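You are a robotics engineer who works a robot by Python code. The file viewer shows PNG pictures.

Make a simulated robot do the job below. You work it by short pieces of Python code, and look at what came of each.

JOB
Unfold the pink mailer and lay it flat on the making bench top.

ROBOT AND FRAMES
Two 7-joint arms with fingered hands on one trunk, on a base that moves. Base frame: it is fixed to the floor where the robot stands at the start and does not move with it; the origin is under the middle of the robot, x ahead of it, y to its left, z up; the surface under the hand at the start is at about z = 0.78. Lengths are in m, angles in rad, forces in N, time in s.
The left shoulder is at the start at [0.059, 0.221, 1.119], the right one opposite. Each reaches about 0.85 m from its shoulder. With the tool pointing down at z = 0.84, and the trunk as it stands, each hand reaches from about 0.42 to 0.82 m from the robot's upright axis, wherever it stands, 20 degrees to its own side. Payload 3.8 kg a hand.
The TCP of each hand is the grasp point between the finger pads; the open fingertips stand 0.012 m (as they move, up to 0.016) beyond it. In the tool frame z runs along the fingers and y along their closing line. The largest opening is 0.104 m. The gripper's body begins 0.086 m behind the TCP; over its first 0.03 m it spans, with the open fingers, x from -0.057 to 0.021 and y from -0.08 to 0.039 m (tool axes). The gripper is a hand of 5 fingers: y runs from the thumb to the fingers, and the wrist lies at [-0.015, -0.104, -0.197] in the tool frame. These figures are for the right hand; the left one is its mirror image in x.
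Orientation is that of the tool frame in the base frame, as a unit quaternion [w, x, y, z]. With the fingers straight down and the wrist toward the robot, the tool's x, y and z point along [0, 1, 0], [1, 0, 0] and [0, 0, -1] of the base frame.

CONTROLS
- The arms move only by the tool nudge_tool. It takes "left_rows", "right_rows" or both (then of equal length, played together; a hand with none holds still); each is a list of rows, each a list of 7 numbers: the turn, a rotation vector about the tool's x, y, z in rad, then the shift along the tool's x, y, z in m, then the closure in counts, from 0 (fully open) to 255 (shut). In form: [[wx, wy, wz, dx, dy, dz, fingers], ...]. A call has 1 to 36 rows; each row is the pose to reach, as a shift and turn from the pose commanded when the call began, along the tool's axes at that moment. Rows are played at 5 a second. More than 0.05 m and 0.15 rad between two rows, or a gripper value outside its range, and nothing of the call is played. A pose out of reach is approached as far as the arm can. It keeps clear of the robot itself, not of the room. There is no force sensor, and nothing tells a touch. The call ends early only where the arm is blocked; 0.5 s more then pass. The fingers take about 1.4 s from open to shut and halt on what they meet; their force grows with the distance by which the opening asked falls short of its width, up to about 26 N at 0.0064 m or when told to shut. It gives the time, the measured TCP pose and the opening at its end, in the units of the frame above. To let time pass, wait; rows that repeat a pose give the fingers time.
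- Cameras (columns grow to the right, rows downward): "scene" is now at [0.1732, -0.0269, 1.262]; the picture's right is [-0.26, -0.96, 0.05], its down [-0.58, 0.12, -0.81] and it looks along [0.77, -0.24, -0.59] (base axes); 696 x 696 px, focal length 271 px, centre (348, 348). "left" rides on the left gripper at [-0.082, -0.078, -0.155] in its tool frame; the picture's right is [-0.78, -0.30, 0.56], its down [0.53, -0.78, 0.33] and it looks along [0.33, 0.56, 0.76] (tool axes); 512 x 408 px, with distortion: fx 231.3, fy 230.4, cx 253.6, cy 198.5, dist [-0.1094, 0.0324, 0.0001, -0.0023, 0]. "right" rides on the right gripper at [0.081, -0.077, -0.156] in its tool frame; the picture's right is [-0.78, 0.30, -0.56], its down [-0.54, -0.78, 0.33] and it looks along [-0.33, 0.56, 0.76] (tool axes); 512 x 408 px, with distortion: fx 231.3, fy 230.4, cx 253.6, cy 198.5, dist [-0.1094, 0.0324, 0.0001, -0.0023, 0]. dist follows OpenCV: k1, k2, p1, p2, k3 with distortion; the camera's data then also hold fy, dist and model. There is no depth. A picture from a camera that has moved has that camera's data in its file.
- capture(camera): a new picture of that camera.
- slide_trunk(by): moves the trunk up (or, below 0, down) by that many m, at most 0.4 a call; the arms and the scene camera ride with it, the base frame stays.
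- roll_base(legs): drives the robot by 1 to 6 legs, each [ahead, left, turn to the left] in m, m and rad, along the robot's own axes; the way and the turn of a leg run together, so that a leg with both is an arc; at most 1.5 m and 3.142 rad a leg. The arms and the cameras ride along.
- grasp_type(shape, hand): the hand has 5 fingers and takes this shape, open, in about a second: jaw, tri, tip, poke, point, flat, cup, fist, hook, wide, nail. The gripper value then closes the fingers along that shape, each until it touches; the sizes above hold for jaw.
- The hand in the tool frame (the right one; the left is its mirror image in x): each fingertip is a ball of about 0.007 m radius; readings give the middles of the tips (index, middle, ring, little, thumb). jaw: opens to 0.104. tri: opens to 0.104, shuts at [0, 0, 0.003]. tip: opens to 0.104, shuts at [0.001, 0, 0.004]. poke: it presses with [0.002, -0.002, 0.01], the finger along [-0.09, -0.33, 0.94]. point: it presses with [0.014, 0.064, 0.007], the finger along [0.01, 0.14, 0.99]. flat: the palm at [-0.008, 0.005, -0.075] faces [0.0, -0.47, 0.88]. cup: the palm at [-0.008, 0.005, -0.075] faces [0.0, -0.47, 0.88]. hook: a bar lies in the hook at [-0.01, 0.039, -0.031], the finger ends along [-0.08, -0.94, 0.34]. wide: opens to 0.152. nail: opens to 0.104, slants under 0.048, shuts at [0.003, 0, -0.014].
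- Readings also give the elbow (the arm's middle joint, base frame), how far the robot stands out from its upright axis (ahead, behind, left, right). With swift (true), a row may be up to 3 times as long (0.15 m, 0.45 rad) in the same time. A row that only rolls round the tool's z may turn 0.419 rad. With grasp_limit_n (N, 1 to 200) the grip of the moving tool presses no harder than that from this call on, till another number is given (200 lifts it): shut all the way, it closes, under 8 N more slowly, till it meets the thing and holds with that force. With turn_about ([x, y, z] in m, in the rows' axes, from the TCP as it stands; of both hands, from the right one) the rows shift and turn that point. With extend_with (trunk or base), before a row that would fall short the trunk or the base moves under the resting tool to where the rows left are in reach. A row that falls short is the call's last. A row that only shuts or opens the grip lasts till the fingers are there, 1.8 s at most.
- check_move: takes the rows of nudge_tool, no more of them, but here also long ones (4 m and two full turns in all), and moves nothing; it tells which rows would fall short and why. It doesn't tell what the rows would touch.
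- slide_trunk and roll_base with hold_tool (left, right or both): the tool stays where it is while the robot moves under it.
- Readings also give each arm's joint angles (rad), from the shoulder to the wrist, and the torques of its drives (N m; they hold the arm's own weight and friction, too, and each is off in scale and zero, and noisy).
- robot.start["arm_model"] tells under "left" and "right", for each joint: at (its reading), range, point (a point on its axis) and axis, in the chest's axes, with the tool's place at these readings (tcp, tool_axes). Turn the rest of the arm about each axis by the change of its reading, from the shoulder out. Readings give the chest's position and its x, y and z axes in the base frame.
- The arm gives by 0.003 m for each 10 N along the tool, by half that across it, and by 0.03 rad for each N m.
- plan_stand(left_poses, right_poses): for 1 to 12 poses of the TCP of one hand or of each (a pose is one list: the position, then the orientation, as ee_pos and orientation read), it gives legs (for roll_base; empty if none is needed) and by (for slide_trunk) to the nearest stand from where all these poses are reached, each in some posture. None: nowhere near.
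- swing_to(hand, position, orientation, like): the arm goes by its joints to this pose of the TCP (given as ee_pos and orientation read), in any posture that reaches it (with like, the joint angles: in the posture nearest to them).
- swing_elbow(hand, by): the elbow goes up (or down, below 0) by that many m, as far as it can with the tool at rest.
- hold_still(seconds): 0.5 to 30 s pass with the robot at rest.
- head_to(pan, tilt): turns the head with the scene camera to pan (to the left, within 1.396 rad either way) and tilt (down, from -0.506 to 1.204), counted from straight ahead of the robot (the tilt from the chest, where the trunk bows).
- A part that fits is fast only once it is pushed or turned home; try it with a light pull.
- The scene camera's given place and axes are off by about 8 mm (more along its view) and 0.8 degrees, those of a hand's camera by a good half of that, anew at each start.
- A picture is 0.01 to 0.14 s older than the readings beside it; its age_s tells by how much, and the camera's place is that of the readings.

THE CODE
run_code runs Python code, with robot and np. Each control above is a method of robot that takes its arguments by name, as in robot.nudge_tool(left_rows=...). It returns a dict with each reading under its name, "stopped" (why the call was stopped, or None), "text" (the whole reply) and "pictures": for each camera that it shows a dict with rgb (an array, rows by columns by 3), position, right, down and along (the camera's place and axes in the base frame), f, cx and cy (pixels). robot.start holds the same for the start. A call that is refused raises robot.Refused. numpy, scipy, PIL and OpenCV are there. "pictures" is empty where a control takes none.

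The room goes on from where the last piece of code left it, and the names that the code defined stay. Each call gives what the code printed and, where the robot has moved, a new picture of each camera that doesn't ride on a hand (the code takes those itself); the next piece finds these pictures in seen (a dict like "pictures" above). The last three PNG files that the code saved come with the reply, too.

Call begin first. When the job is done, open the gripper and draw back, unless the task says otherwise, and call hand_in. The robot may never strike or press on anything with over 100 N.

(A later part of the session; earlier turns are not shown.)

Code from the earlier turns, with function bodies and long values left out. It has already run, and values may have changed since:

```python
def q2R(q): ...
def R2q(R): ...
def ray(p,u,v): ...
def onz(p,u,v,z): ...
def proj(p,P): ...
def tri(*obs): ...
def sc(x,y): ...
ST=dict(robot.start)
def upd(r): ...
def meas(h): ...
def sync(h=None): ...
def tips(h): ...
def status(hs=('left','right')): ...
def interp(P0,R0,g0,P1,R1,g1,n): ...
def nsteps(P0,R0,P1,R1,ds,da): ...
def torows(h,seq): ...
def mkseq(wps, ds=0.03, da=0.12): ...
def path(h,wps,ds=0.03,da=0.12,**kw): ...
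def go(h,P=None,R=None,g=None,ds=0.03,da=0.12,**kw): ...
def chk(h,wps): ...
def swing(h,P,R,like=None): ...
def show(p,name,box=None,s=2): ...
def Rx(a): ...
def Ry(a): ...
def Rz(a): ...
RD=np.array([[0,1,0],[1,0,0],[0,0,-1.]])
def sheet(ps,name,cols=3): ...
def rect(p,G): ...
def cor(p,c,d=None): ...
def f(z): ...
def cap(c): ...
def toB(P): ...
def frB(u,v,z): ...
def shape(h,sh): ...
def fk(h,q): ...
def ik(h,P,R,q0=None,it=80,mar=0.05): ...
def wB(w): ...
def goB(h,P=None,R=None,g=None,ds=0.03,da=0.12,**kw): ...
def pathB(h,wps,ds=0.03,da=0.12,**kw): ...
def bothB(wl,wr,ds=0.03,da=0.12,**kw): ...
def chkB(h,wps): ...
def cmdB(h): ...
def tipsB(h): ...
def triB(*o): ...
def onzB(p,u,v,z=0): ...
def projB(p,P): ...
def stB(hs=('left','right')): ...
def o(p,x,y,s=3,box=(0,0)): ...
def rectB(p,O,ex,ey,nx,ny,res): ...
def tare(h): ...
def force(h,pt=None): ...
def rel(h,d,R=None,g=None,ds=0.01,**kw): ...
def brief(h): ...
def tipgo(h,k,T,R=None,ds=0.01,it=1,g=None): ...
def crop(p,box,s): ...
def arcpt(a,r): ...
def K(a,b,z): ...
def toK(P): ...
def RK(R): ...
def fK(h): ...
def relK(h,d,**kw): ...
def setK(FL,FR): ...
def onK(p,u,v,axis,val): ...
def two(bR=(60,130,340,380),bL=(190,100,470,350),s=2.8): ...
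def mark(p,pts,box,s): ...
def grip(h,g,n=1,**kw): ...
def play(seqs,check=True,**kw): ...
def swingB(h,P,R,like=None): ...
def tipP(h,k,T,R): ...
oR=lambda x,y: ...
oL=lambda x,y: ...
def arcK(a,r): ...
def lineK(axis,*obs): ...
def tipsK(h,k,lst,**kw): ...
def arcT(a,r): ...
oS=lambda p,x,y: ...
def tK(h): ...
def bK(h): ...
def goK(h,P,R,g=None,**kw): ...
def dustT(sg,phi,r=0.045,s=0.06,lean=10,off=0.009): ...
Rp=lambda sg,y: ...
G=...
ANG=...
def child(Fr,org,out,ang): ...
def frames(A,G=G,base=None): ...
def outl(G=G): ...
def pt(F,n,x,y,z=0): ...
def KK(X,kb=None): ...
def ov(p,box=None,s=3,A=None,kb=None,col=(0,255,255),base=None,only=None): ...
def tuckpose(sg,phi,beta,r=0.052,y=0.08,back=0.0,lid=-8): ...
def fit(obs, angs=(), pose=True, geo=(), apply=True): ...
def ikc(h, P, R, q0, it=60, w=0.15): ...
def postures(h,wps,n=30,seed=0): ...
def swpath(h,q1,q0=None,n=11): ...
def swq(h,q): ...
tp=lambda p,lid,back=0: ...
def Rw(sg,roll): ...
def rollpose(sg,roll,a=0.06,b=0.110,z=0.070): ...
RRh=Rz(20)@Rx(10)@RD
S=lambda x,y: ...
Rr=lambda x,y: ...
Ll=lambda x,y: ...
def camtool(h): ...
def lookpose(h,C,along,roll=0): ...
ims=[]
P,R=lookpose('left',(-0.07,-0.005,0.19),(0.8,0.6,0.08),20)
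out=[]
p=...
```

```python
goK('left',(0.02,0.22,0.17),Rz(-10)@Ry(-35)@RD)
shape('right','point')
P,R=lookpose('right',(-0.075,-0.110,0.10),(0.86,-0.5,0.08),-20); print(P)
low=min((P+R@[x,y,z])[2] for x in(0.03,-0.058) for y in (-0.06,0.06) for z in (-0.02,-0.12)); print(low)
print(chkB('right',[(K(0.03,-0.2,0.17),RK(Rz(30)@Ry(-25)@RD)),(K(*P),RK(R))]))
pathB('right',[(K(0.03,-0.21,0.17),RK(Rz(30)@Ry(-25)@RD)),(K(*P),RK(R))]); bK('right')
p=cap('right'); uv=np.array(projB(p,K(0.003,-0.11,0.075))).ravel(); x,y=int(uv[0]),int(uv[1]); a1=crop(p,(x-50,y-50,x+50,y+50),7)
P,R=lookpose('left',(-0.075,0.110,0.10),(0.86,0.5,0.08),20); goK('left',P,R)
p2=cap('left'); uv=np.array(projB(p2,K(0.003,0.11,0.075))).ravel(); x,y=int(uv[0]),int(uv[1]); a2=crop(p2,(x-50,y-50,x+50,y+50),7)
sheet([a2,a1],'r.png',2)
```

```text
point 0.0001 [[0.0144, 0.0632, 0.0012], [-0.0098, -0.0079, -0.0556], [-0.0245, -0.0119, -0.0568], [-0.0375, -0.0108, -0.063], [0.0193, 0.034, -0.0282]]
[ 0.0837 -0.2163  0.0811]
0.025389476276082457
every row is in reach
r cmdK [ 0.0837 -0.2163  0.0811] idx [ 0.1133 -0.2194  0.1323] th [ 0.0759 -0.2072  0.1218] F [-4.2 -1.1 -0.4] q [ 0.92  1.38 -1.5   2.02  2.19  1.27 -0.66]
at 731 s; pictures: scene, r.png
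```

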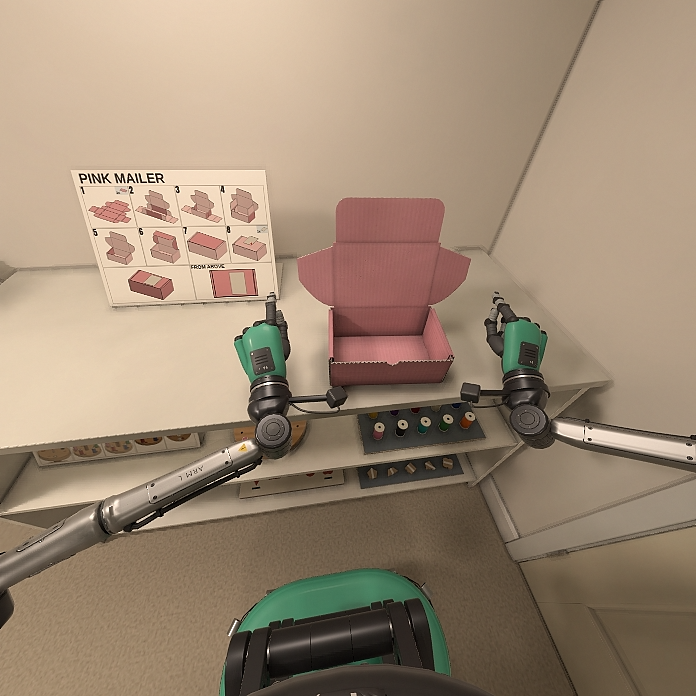

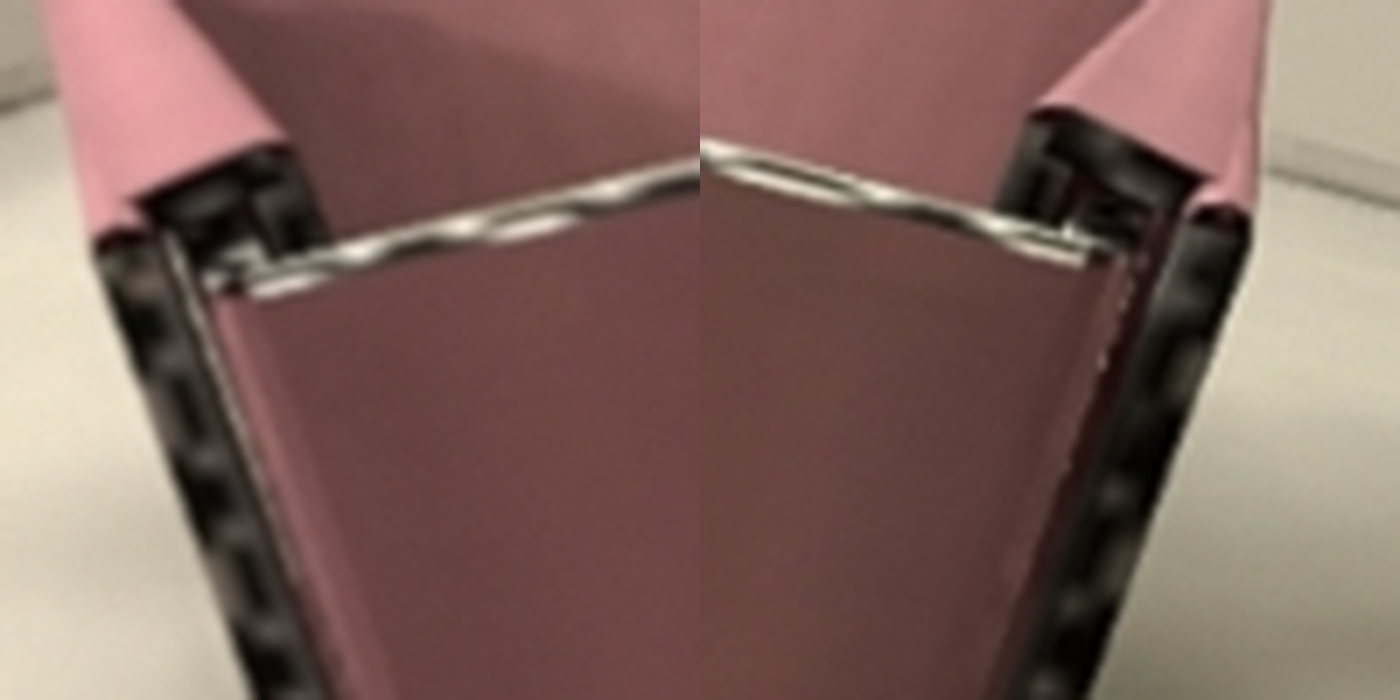

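```python
goK('left',(0.0,0.17,0.18),Rz(-10)@Ry(-25)@RD)
goK('left',(0.03,0.03,0.15),Ry(-4)@RD)
shape('left','wide'); grip('left',105)
Rs=Ry(2)@RD
goK('left',(0.055,0.025,0.11),Rs); goK('left',(0.062,0.025,0.068),Rs,ds=0.012)
def xs():
    p=cap('right'); uv=np.array(projB(p,K(0.003,-0.11,0.075))).ravel(); x,y=int(uv[0]),int(uv[1]); return crop(p,(x-45,y-45,x+45,y+45),6)
ims=[xs()]
for g in (50,25,0):
    grip('left',g,2); print(g,ST['left_fingertips']); bK('left'); ims.append(xs())
pl=cap('left')
grip('left',60,1); ims.append(xs()); ims.append(crop(pl,(290,40,512,262),2.4))
sheet(ims,'r.png',3)
```

```text
wide 0.1278 [[-0.0059, 0.0819, -0.0154], [0.0108, 0.0785, -0.0121], [0.028, 0.0745, -0.0111], [0.0468, 0.0692, -0.028], [-0.0029, -0.0811, -0.0113]]
50 [[-0.0059, 0.0675, -0.001], [0.0112, 0.0656, -0.0004], [0.0267, 0.0694, -0.0051], [0.043, 0.0652, -0.0245], [0.0006, -0.0643, -0.0037]]
l cmdK [0.062 0.025 0.068] idx [0.1308 0.0185 0.0649] th [-0.0008  0.0249  0.0723] F [-0.4  1.2  1.5] q [ 1.26 -0.01 -1.18  1.42  0.44 -1.57  1.08]
25 [[-0.006, 0.0672, -0.0042], [0.0116, 0.0704, -0.0043], [0.0269, 0.076, -0.0102], [0.0437, 0.0718, -0.0317], [0.0007, -0.0605, -0.0002]]
l cmdK [0.062 0.025 0.068] idx [0.1306 0.0185 0.0685] th [0.0029 0.0252 0.0691] F [-0.5  1.3  0.9] q [ 1.26 -0.01 -1.18  1.42  0.44 -1.57  1.08]
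0 [[-0.0066, 0.0821, -0.0133], [0.0098, 0.0815, -0.0125], [0.0275, 0.0833, -0.0161], [0.0456, 0.0783, -0.038], [-0.0053, -0.0542, 0.0012]]
l cmdK [0.062 0.025 0.068] idx [0.1458 0.0178 0.0764] th [0.0091 0.0192 0.0668] F [-0.2  1.   1.3] q [ 1.26 -0.01 -1.18  1.42  0.44 -1.57  1.08]
at 746 s; pictures: scene, r.png
```

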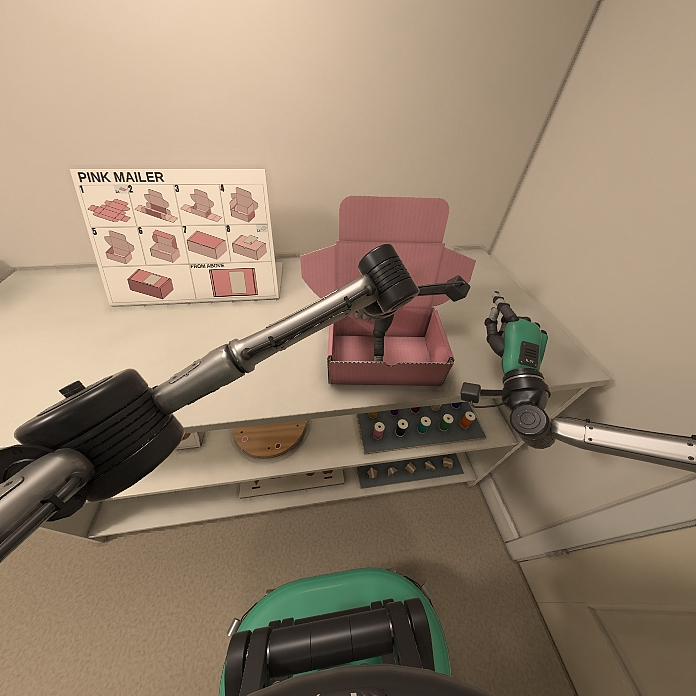

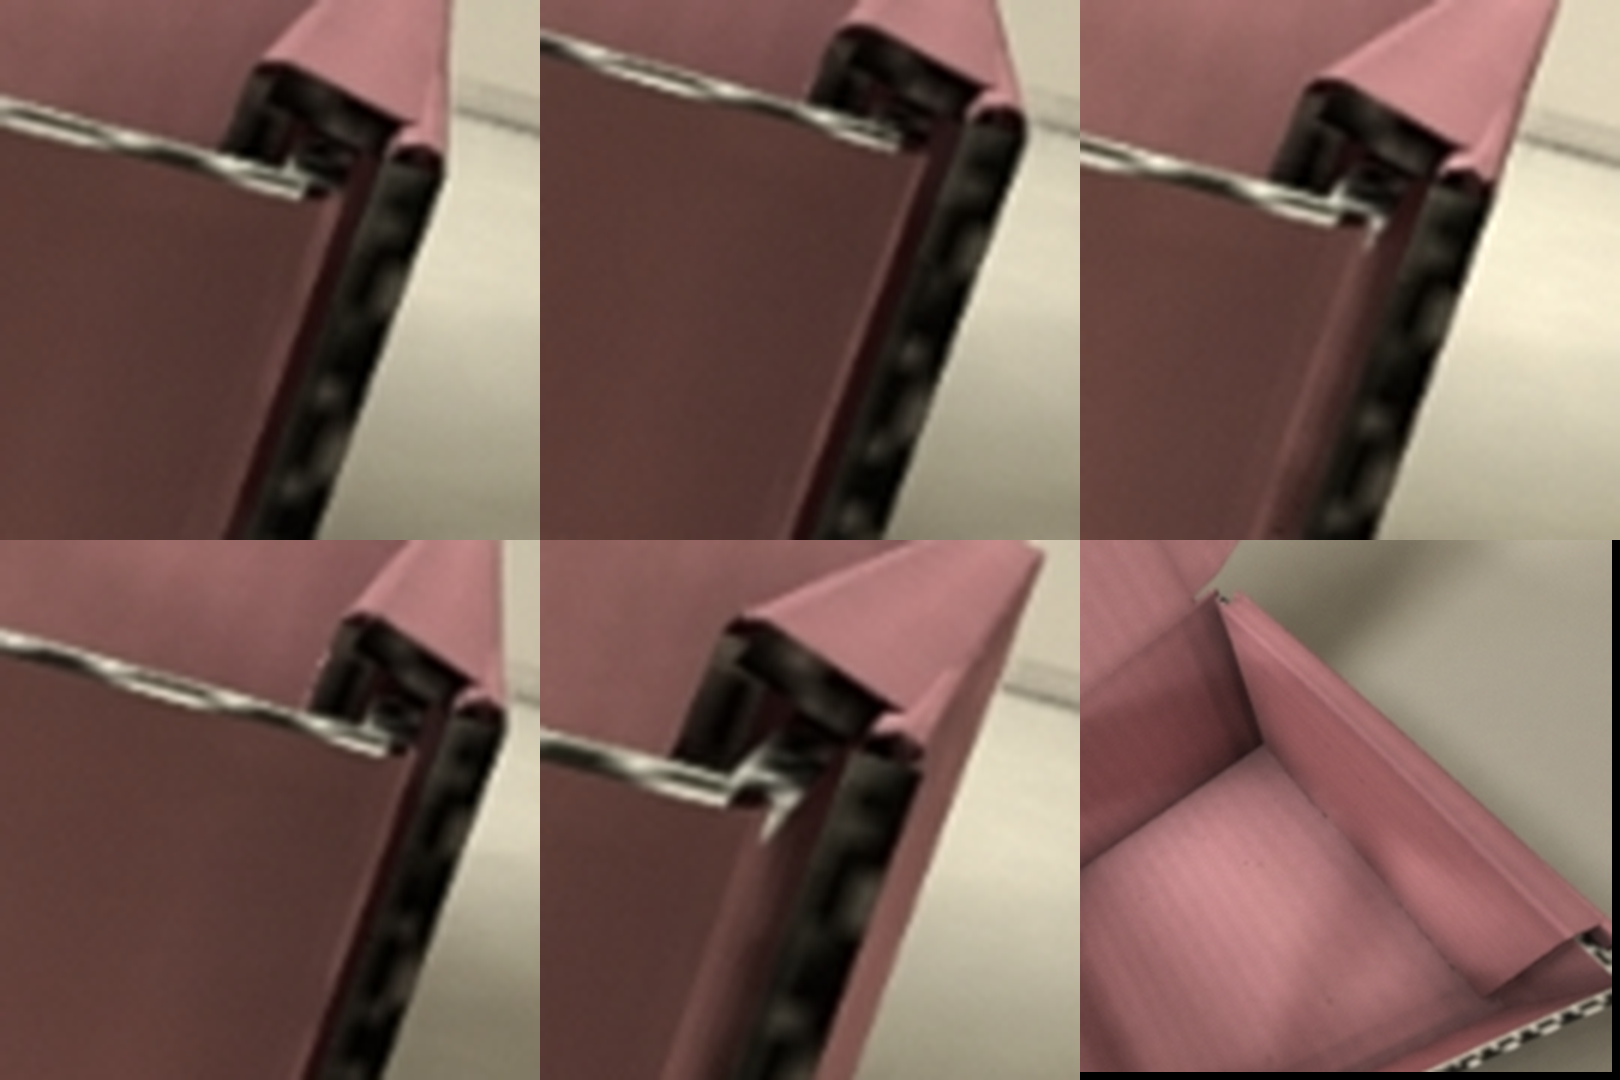

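```python
grip('left',105,1)
goK('right',(0.02,-0.22,0.17),Rz(25)@Ry(-30)@RD)
shape('right','tri'); grip('right',150)
ps=cap('scene'); pl=cap('left'); pr=cap('right'); bK('right')
sheet([ov(pr,(0,50,340,380),2.3),ov(pl,(170,50,512,380),2.3)],'r.png',2); show(ov(ps,(300,200,520,400),4),'s.png',None,1)
```

```text
tri 0.0942 [[0.0095, 0.0594, 0.0034], [-0.0089, 0.0516, 0.0041], [-0.0249, -0.0072, -0.0565], [-0.0361, -0.0095, -0.063], [0.0006, -0.0545, 0.003]]
r cmdK [ 0.02 -0.22  0.17] idx [ 0.0403 -0.2011  0.1792] th [-0.0016 -0.231   0.1521] F [ 6.6 -4.8 -7.9] q [ 1.19  1.96 -1.24  2.19  2.24 -0.14 -0.65]
at 752 s; pictures: scene, r.png, s.png
```

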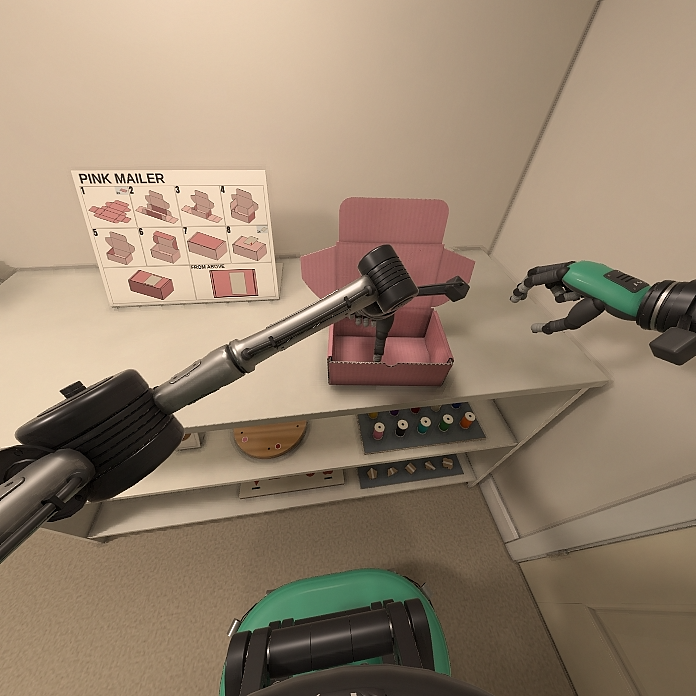

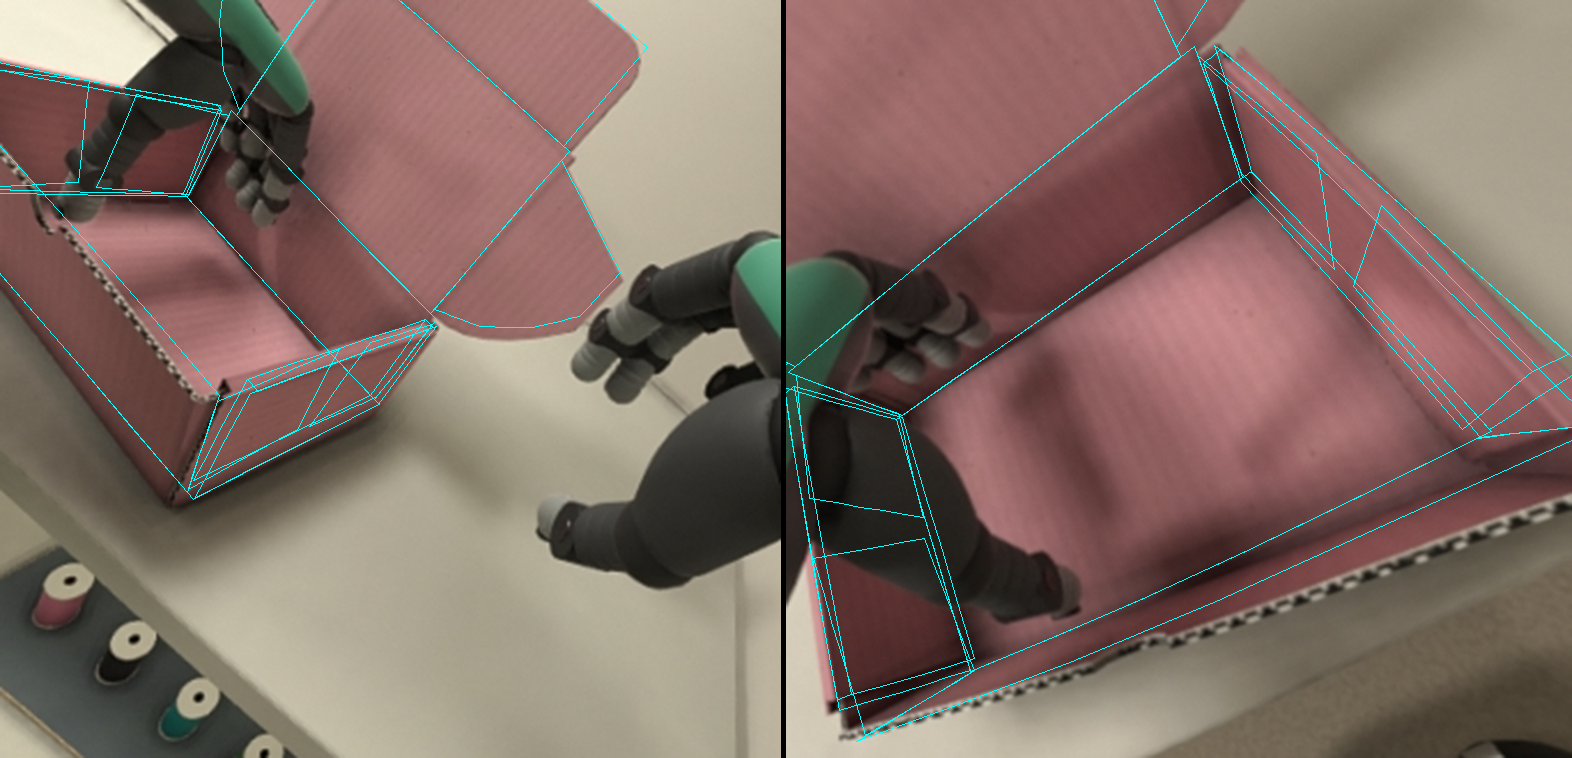

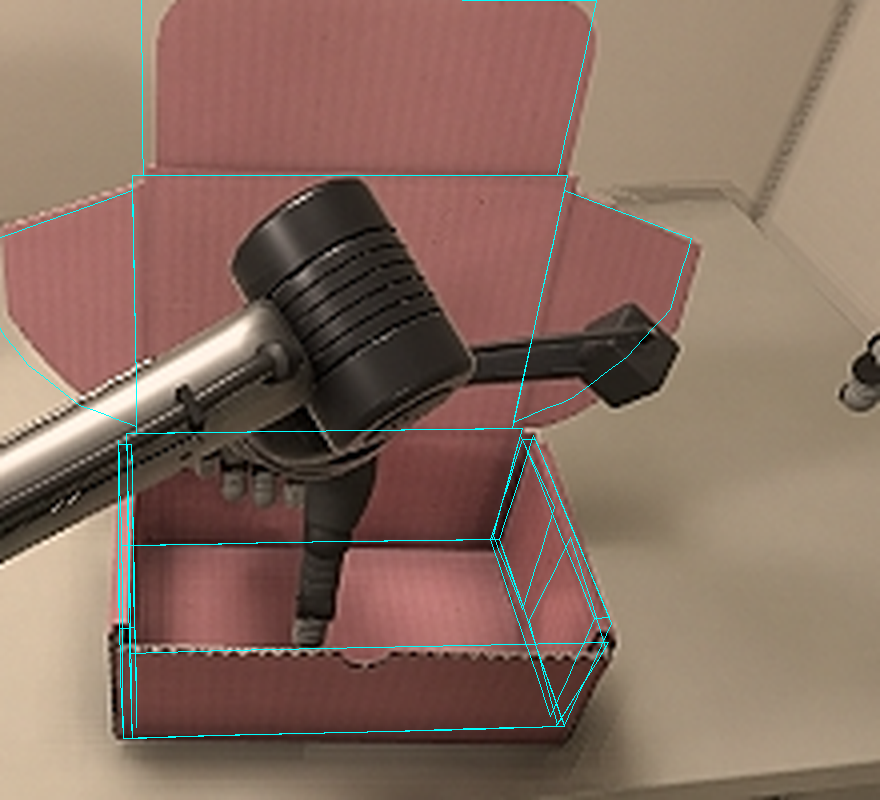

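```python
S=lambda x,y:o(ps,x,y,4,(300,200)); Rr=lambda x,y:o(pr,x,y,2.3,(0,50)); Ll=lambda x,y:o(pl,x-786,y,2.3,(170,50))
fit([(S(116,738),'base',0,0.1145,-0.0015),(S(566,740),'base',0,-0.1145,-0.0015),(S(147,166),'lid','L','Bl'),(S(578,177),'lid','L','-Bl'),(Rr(176,506),'base',0,-0.1145,-0.0015),
     (Rr(212,402),'front','Hf',0.110),(Ll(843,737),'front','Hf',-0.110),(Rr(575,159),'lid','L','-Bl'),(Ll(1216,47),'back','Hb',-0.109)],('lid','front','back'))
r=upd(robot.roll_base(legs=[[-0.08,0,0]],hold_tool='both')); sync('left'); sync('right'); print(r['stopped'],ST['robot x, y, heading'], toB([*ST['robot x, y, heading'][:2],0])); bK('left'); bK('right')
Rf=Rz(10)@Rx(20)@Ry(-25)@RD
def pullpose(a): return tipP('right',0,(a,-0.04,0.066),Rf)
print(chkB('right',[(K(*(pullpose(0.012)+[0,0,0.05])),RK(Rf)),(K(*pullpose(0.012)),RK(Rf)),(K(*pullpose(-0.05)),RK(Rf))]))
P=pullpose(0.0); print(P,'cam',P+Rf@[.081,-.077,-.156],'littlePIP',P+Rf@[-.05,.035,-.035],'thumb',P+Rf@np.array(ST['right_fingertips'][4]),'mid',P+Rf@np.array(ST['right_fingertips'][1]))
```

```text
KB [0.0464 0.471  0.    ] -7.3 {'lid': np.float64(-10.1), 'front': np.float64(82.9), 'back': np.float64(86.6)} {} res [0.4 0.4 1.3 0.5 1.1 2.7 2.6 0.4 0.2]
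None [-0.1337, -0.1848, -0.073] [-0.5134  0.6209 -0.78  ]
l cmdK [0.0653 0.0257 0.0672] idx [0.1172 0.022  0.061 ] th [0.0135 0.0246 0.0654] F [ 0.4  1.5 -0.2] q [ 1.36 -0.14 -1.12  1.    0.47 -1.36  0.91]
r cmdK [ 0.03   -0.221   0.1689] idx [ 0.0492 -0.2011  0.1791] th [ 0.0089 -0.2316  0.1514] F [ -6.3 -12.5   3.7] q [ 0.64  1.71 -0.64  1.94  1.93 -0.19 -0.32]
every row is in reach
[-0.0256 -0.0503  0.0556] cam [-0.166  -0.0356  0.1856] littlePIP [ 0.002  -0.1093  0.0822] thumb [-0.0512 -0.0492  0.0412] mid [ 0.0037 -0.0566  0.061 ]
at 755 s; pictures: scene
```

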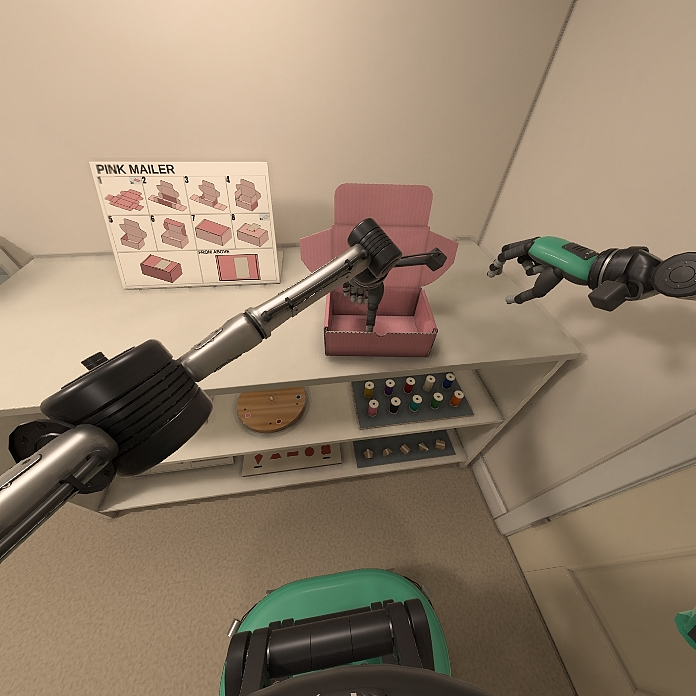

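```python
Rs=Rx(-12)@Ry(1)@RD
goK('left',(0.063,0.028,0.066),Rs,ds=0.01)
Rf=Rz(6)@Rx(8)@Ry(-25)@RD
def pullpose(a): return tipP('right',0,(a,-0.032,0.066),Rf)
pathB('right',[(K(*(pullpose(0.0)+[-0.02,-0.07,0.05])),RK(Rf)),(K(*(pullpose(0.018)+[0,0,0.032])),RK(Rf))]); bK('right')
goK('right',pullpose(0.02),Rf,ds=0.012); tare('right'); tare('left')
grip('left',0,2); bK('left'); bK('right')
ps=cap('scene'); pl=cap('left'); pr=cap('right')
sheet([crop(pr,(0,50,340,380),2.3),crop(pl,(170,30,512,360),2.3)],'r.png',2)
```

```text
r cmdK [-0.0081 -0.0425  0.089 ] idx [ 0.018  -0.0313  0.0965] th [-0.0332 -0.0423  0.0723] F [ 4.7  0.1 -2.6] q [ 0.92  1.16 -1.04  2.25  0.18 -1.03  1.41]
l cmdK [0.063 0.028 0.066] idx [0.145  0.025  0.0785] th [0.0102 0.0305 0.0654] F [-0.7  0.4  1.7] q [ 1.29  0.01 -1.09  1.17  0.58 -1.23  0.94]
r cmdK [-0.0061 -0.0425  0.057 ] idx [ 0.0203 -0.0326  0.0653] th [-0.0308 -0.0435  0.0411] F [-0.4 -0.1  1.3] q [ 0.86  1.13 -1.06  2.2   0.07 -0.98  1.45]
at 761 s; pictures: scene, r.png
```

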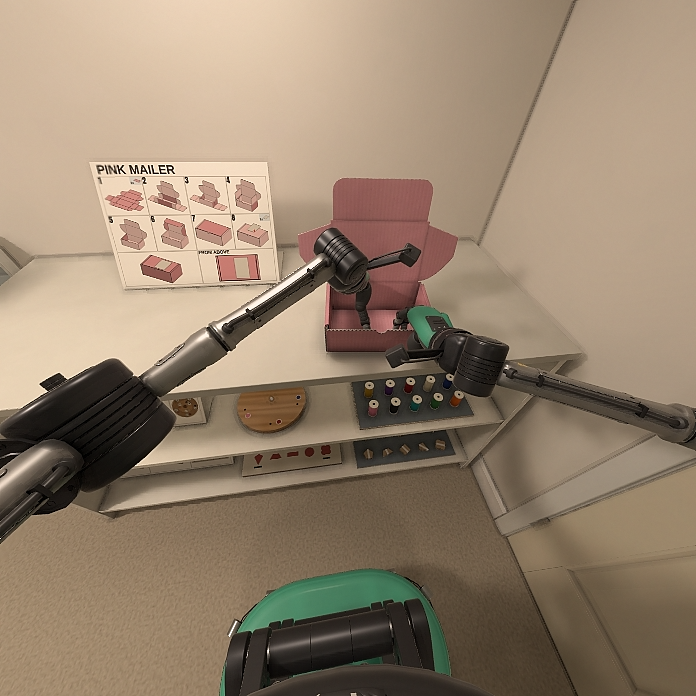

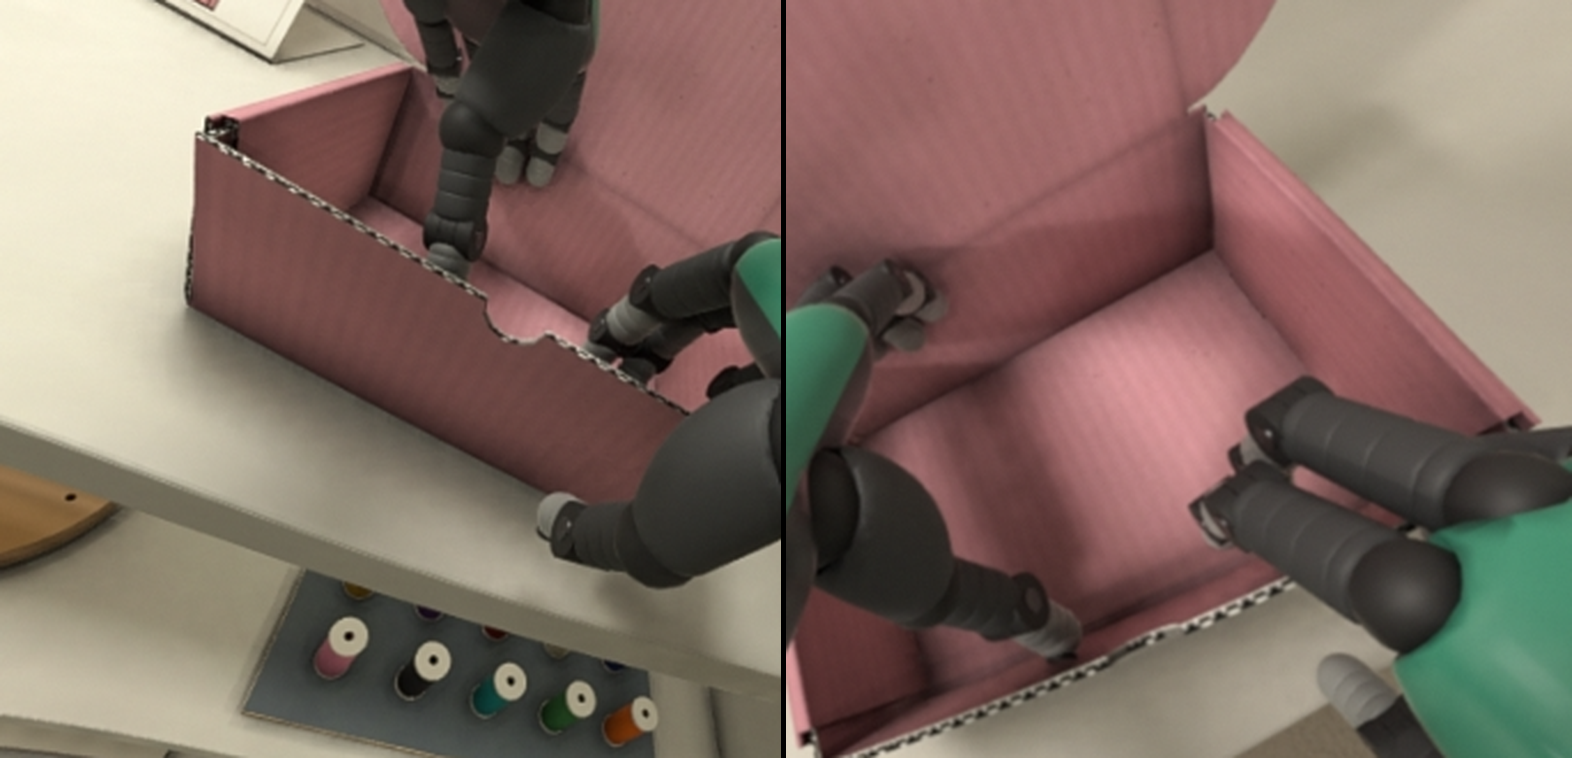

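```python
def both(Pl,Rl,Pr,Rr_,**kw): return bothB([(K(*Pl),RK(Rl))],[(K(*Pr),RK(Rr_))],**kw)
ims=[]
for al,ar in ((0.064,0.006),(0.068,-0.002),(0.072,-0.010)):
    both((al,0.028,0.064),Rs,pullpose(ar) if False else np.array([ar-0.0261,-0.0425,0.057]),Rf,ds=0.003); bK('left'); bK('right'); print(ST['right_fingertips'][:2],ST['left_fingertips'])
    ims+=[crop(cap('right'),(50,60,290,260),2.5),crop(cap('left'),(272,50,512,250),2.5)]
sheet([ims[0],ims[2],ims[4],ims[1],ims[3],ims[5]],'r.png',3)
```

```text
l cmdK [0.064 0.028 0.064] idx [0.1521 0.0256 0.0862] th [-0.0119  0.025   0.0765] F [-4.1  2.4 -1.7] q [ 1.28  0.01 -1.09  1.18  0.55 -1.21  0.97]
r cmdK [-0.0201 -0.0425  0.057 ] idx [ 0.0056 -0.0304  0.0699] th [-0.0452 -0.0417  0.045 ] F [ 0.5 -4.3 -7.7] q [ 0.83  1.16 -1.05  2.25  0.04 -0.99  1.48]
[[0.0089, 0.0278, 0.0043], [-0.0081, 0.0331, 0.0036]] [[-0.0061, 0.0877, -0.0189], [0.0131, 0.0894, -0.0182], [0.0289, 0.0898, -0.0224], [0.0454, 0.0766, -0.0367], [-0.0047, -0.0764, -0.0105]]
l cmdK [0.068 0.028 0.064] idx [0.1491 0.0245 0.0799] th [-0.0186  0.03    0.0847] F [ 2.1  0.7 -2.4] q [ 1.3  -0.   -1.08  1.14  0.59 -1.22  0.93]
r cmdK [-0.0281 -0.0425  0.057 ] idx [-0.0021 -0.0306  0.0724] th [-0.0529 -0.0419  0.0475] F [-3.9 -4.  -6.5] q [ 0.82  1.18 -1.05  2.28  0.03 -1.    1.49]
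[[0.0089, 0.0278, 0.0043], [-0.0096, 0.0295, 0.0038]] [[-0.0063, 0.0832, -0.0151], [0.0113, 0.0892, -0.0163], [0.0273, 0.0844, -0.0167], [0.0454, 0.0766, -0.0367], [-0.0018, -0.0846, -0.0167]]
l cmdK [0.072 0.028 0.064] idx [0.1524 0.025  0.0779] th [-0.0135  0.0314  0.0831] F [ 1.1 -0.4 -2.9] q [ 1.3  -0.02 -1.08  1.11  0.59 -1.2   0.92]
r cmdK [-0.0361 -0.0425  0.057 ] idx [-0.0082 -0.0308  0.0711] th [-0.0589 -0.042   0.0461] F [-4.3 -3.1 -8.5] q [ 0.81  1.19 -1.05  2.3   0.01 -1.02  1.5 ]
[[0.0089, 0.0278, 0.0043], [-0.0073, 0.029, 0.0031]] [[-0.0063, 0.0813, -0.0143], [0.011, 0.084, -0.0126], [0.0273, 0.0844, -0.0167], [0.0463, 0.0775, -0.0364], [-0.0011, -0.0847, -0.0168]]
at 765 s; pictures: scene, r.png
```

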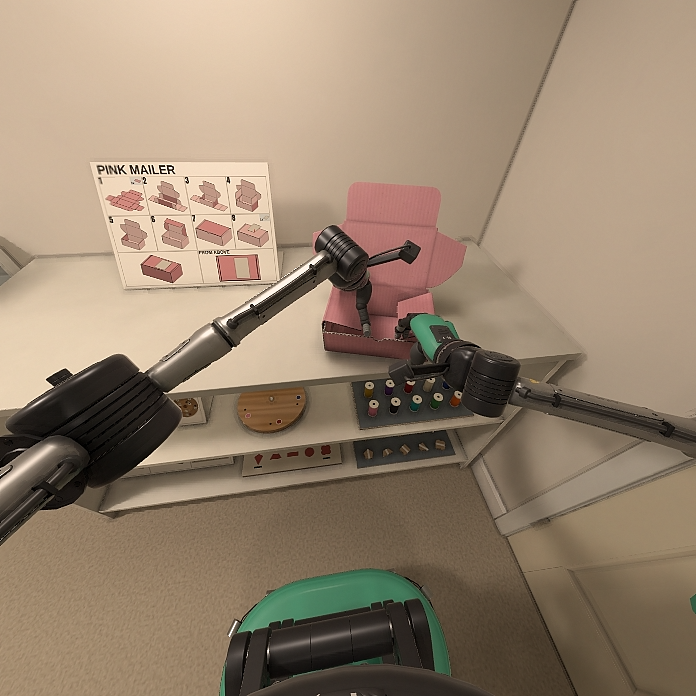

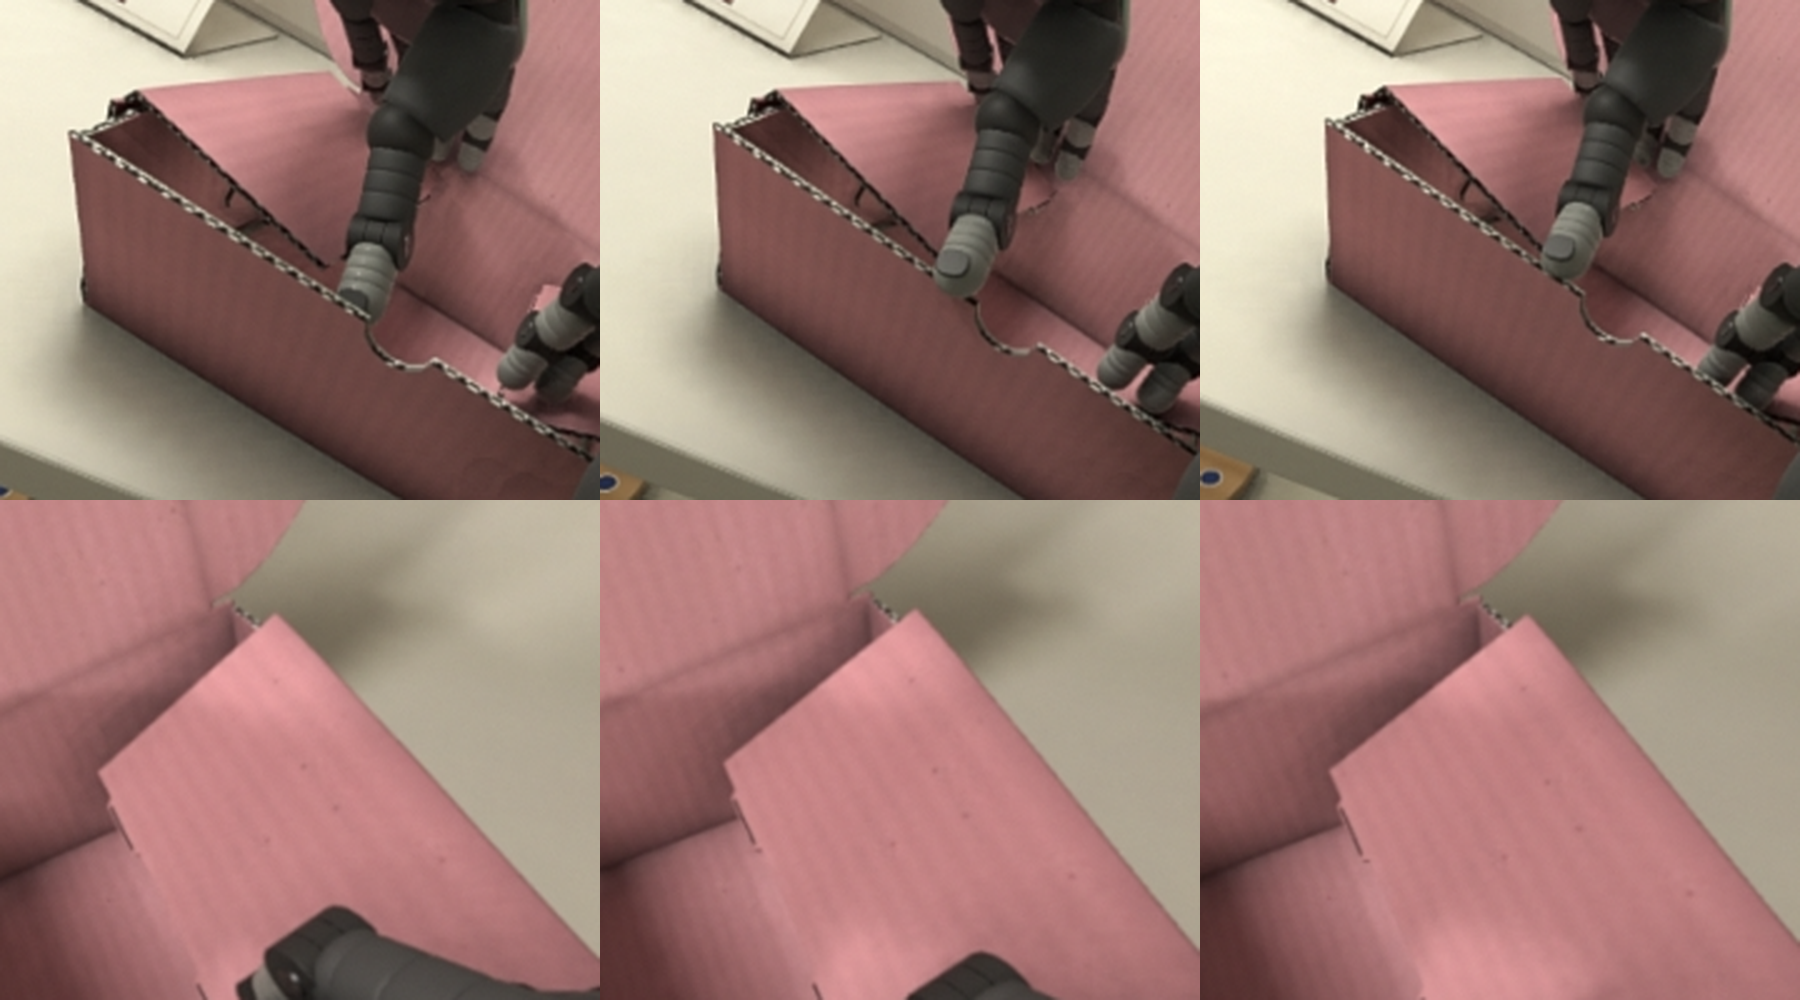

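```python
both((0.066,0.028,0.085),Rs,(-0.028,-0.0425,0.085),Rf,ds=0.01)
both((0.04,0.04,0.135),Rs,(-0.04,-0.10,0.13),Rf,ds=0.02)
grip('left',120,1)
both((0.0,0.15,0.17),Rz(-25)@Ry(-15)@RD,(0.0,-0.17,0.17),Rz(25)@Ry(-15)@RD)
ps=cap('scene'); pl=cap('left'); pr=cap('right')
sheet([crop(pr,(0,50,340,380),2.3),crop(pl,(170,50,512,380),2.3)],'r.png',2); show(crop(ps,(290,170,490,380),4.5),'s.png',None,1)
```

```text
at 771 s; pictures: scene, r.png, s.png
```

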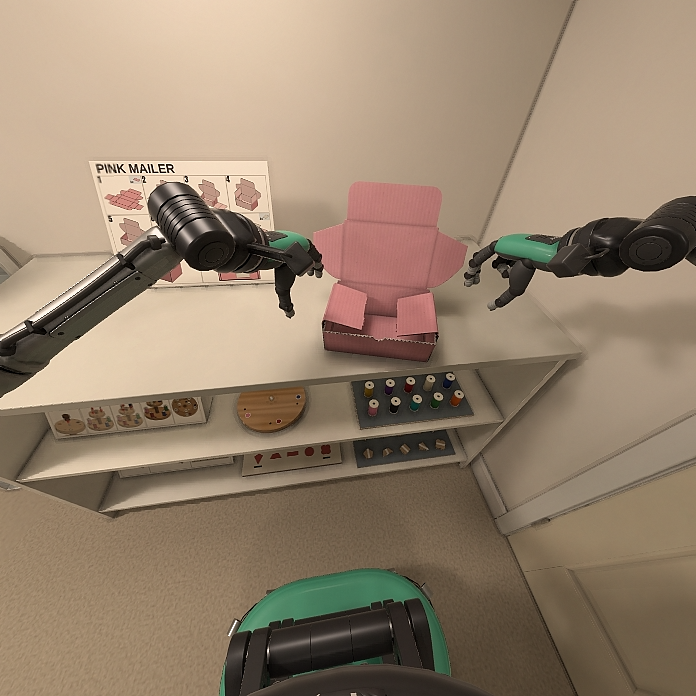

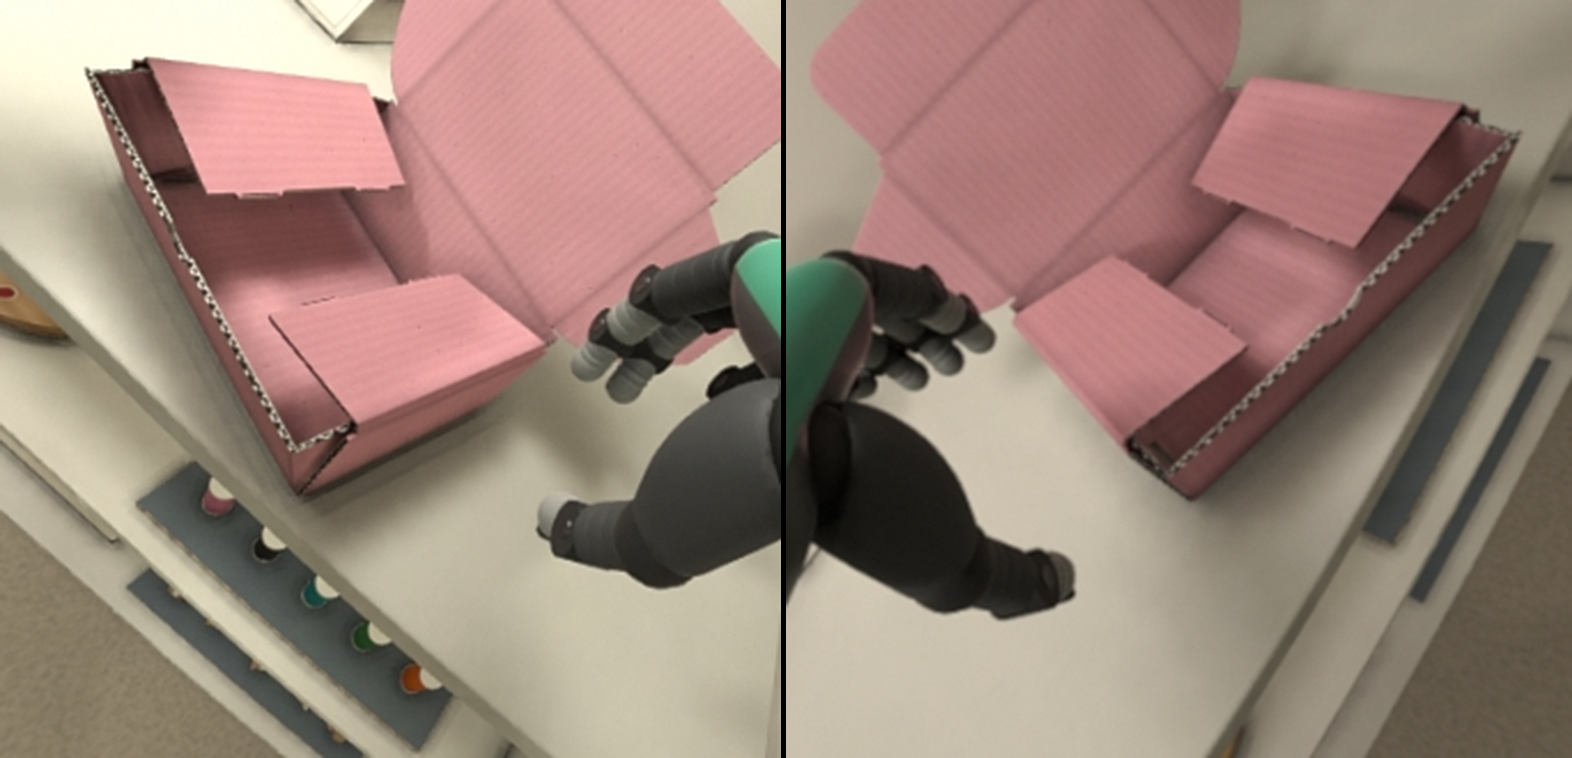

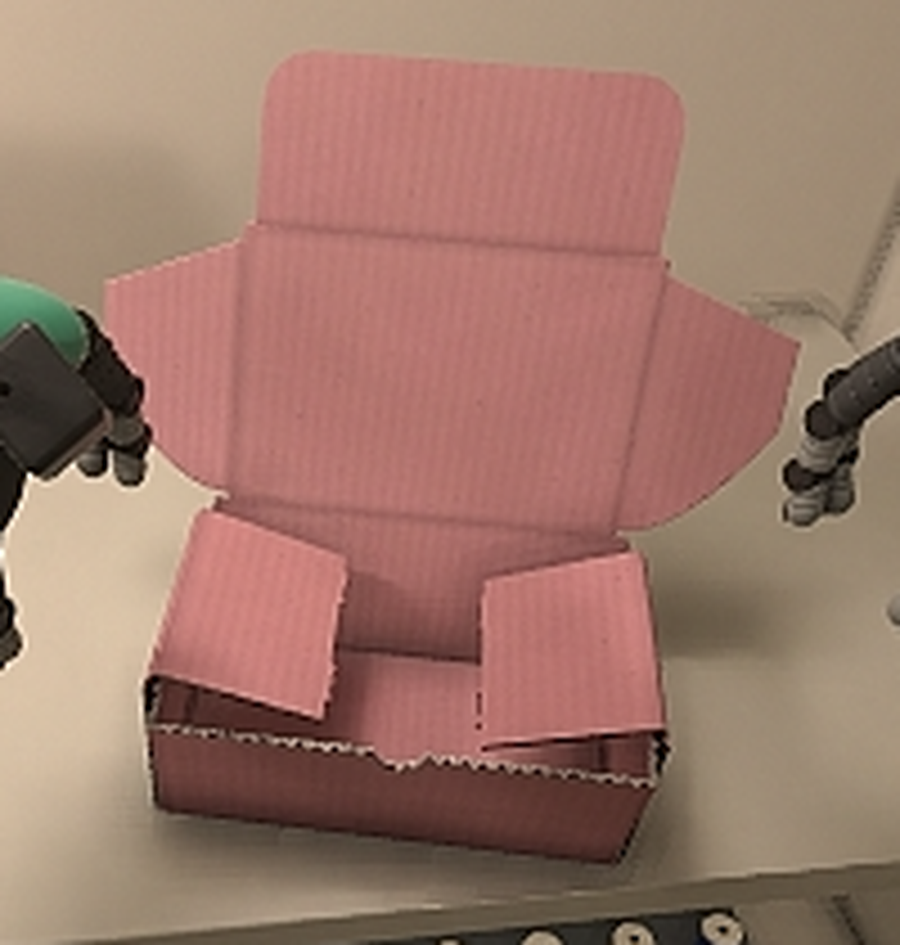

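```python
G.update(Wi=0.064,Wo=0.0685)
S=lambda x,y:o(ps,x,y,4.5,(290,170)); Rr=lambda x,y:o(pr,x,y,2.3,(0,50)); Ll=lambda x,y:o(pl,x-786,y,2.3,(170,50))
ANG.update(spL=50,spR=50,inL=60,inR=60,front=75,back=75)
zz=-0.0015
obs=[(S(157,808),'base',0,0.1145,zz),(S(622,862),'base',0,-0.1145,zz),(S(248,221),'lid','L','Bl'),(S(668,262),'lid','L','-Bl'),(S(150,727),'front','Hf',-0.110),(S(652,783),'front','Hf',0.110),
(S(347,556),'inL','Hi','-Wi',zz),(S(323,717),'inL','Hi','Wi',zz),(S(484,581),'inR','Hi','Wi',zz),(S(482,748),'inR','Hi','-Wi',zz),(S(153,675),'inL',0,'Wi',zz),(S(664,724),'inR',0,'-Wi',zz),
(Rr(302,494),'base',0,-0.1145,zz),(Rr(293,450),'front','Hf',0.110),(Rr(88,70),'front','Hf',-0.110),(Rr(271,317),'inR','Hi','-Wi',zz),(Rr(457,274),'inR','Hi','Wi',zz),(Rr(355,423),'inR',0,'-Wi',zz),(Rr(545,345),'inR',0,'Wi',zz),
(Rr(207,192),'inL','Hi','Wi',zz),(Rr(403,185),'inL','Hi','-Wi',zz),(Rr(150,59),'inL',0,'Wi',zz),(Rr(366,85),'inL',0,'-Wi',zz),(Rr(715,202),'lid','L','-Bl'),(Rr(553,328),'back','Hb',-0.105),
(Ll(1193,497),'base',0,0.1145,zz),(Ll(1172,477),'front','Hf',-0.110),(Ll(1518,135),'front','Hf',0.110),(Ll(1245,347),'inL','Hi','Wi',zz),(Ll(1114,256),'inL','Hi','-Wi',zz),(Ll(1129,439),'inL',0,'Wi',zz),(Ll(1016,318),'inL',0,'-Wi',zz),
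(Ll(1356,246),'inR','Hi','-Wi',zz),(Ll(1194,181),'inR','Hi','Wi',zz),(Ll(1459,103),'inR',0,'-Wi',zz),(Ll(1250,79),'inR',0,'Wi',zz),(Ll(880,158),'lid','L','Bl'),(Ll(1014,299),'back','Hb',0.105)]
fit(obs,('lid','front','back','outL','outR','spL','spR','inL','inR'),geo=('Hi','Wi'))
sheet([ov(pr,(0,50,340,380),2.3),ov(pl,(170,50,512,380),2.3)],'r.png',2)
```

```text
KB [0.0451 0.4765 0.    ] -16.0 {'lid': np.float64(-2.6), 'front': np.float64(73.5), 'back': np.float64(72.4), 'outL': np.float64(85.5), 'outR': np.float64(87.2), 'spL': np.float64(59.1), 'spR': np.float64(35.7), 'inL': np.float64(48.8), 'inR': np.float64(75.9)} {'Hi': np.float64(0.0781), 'Wi': np.float64(0.0646)} res [0.8 1.2 0.9 0.7 0.3 1.1 0.5 1.3 0.9 0.4 0.5 0.5 3.7 1.2 1.2 1.7 1.5 2.3
 0.7 1.5 1.4 0.8 1.2 1.2 2.5 2.5 2.1 1.2 0.7 2.8 3.2 0.5 0.4 2.5 2.2 0.8
 2.7 0.5]
at 771 s; pictures: r.png
```

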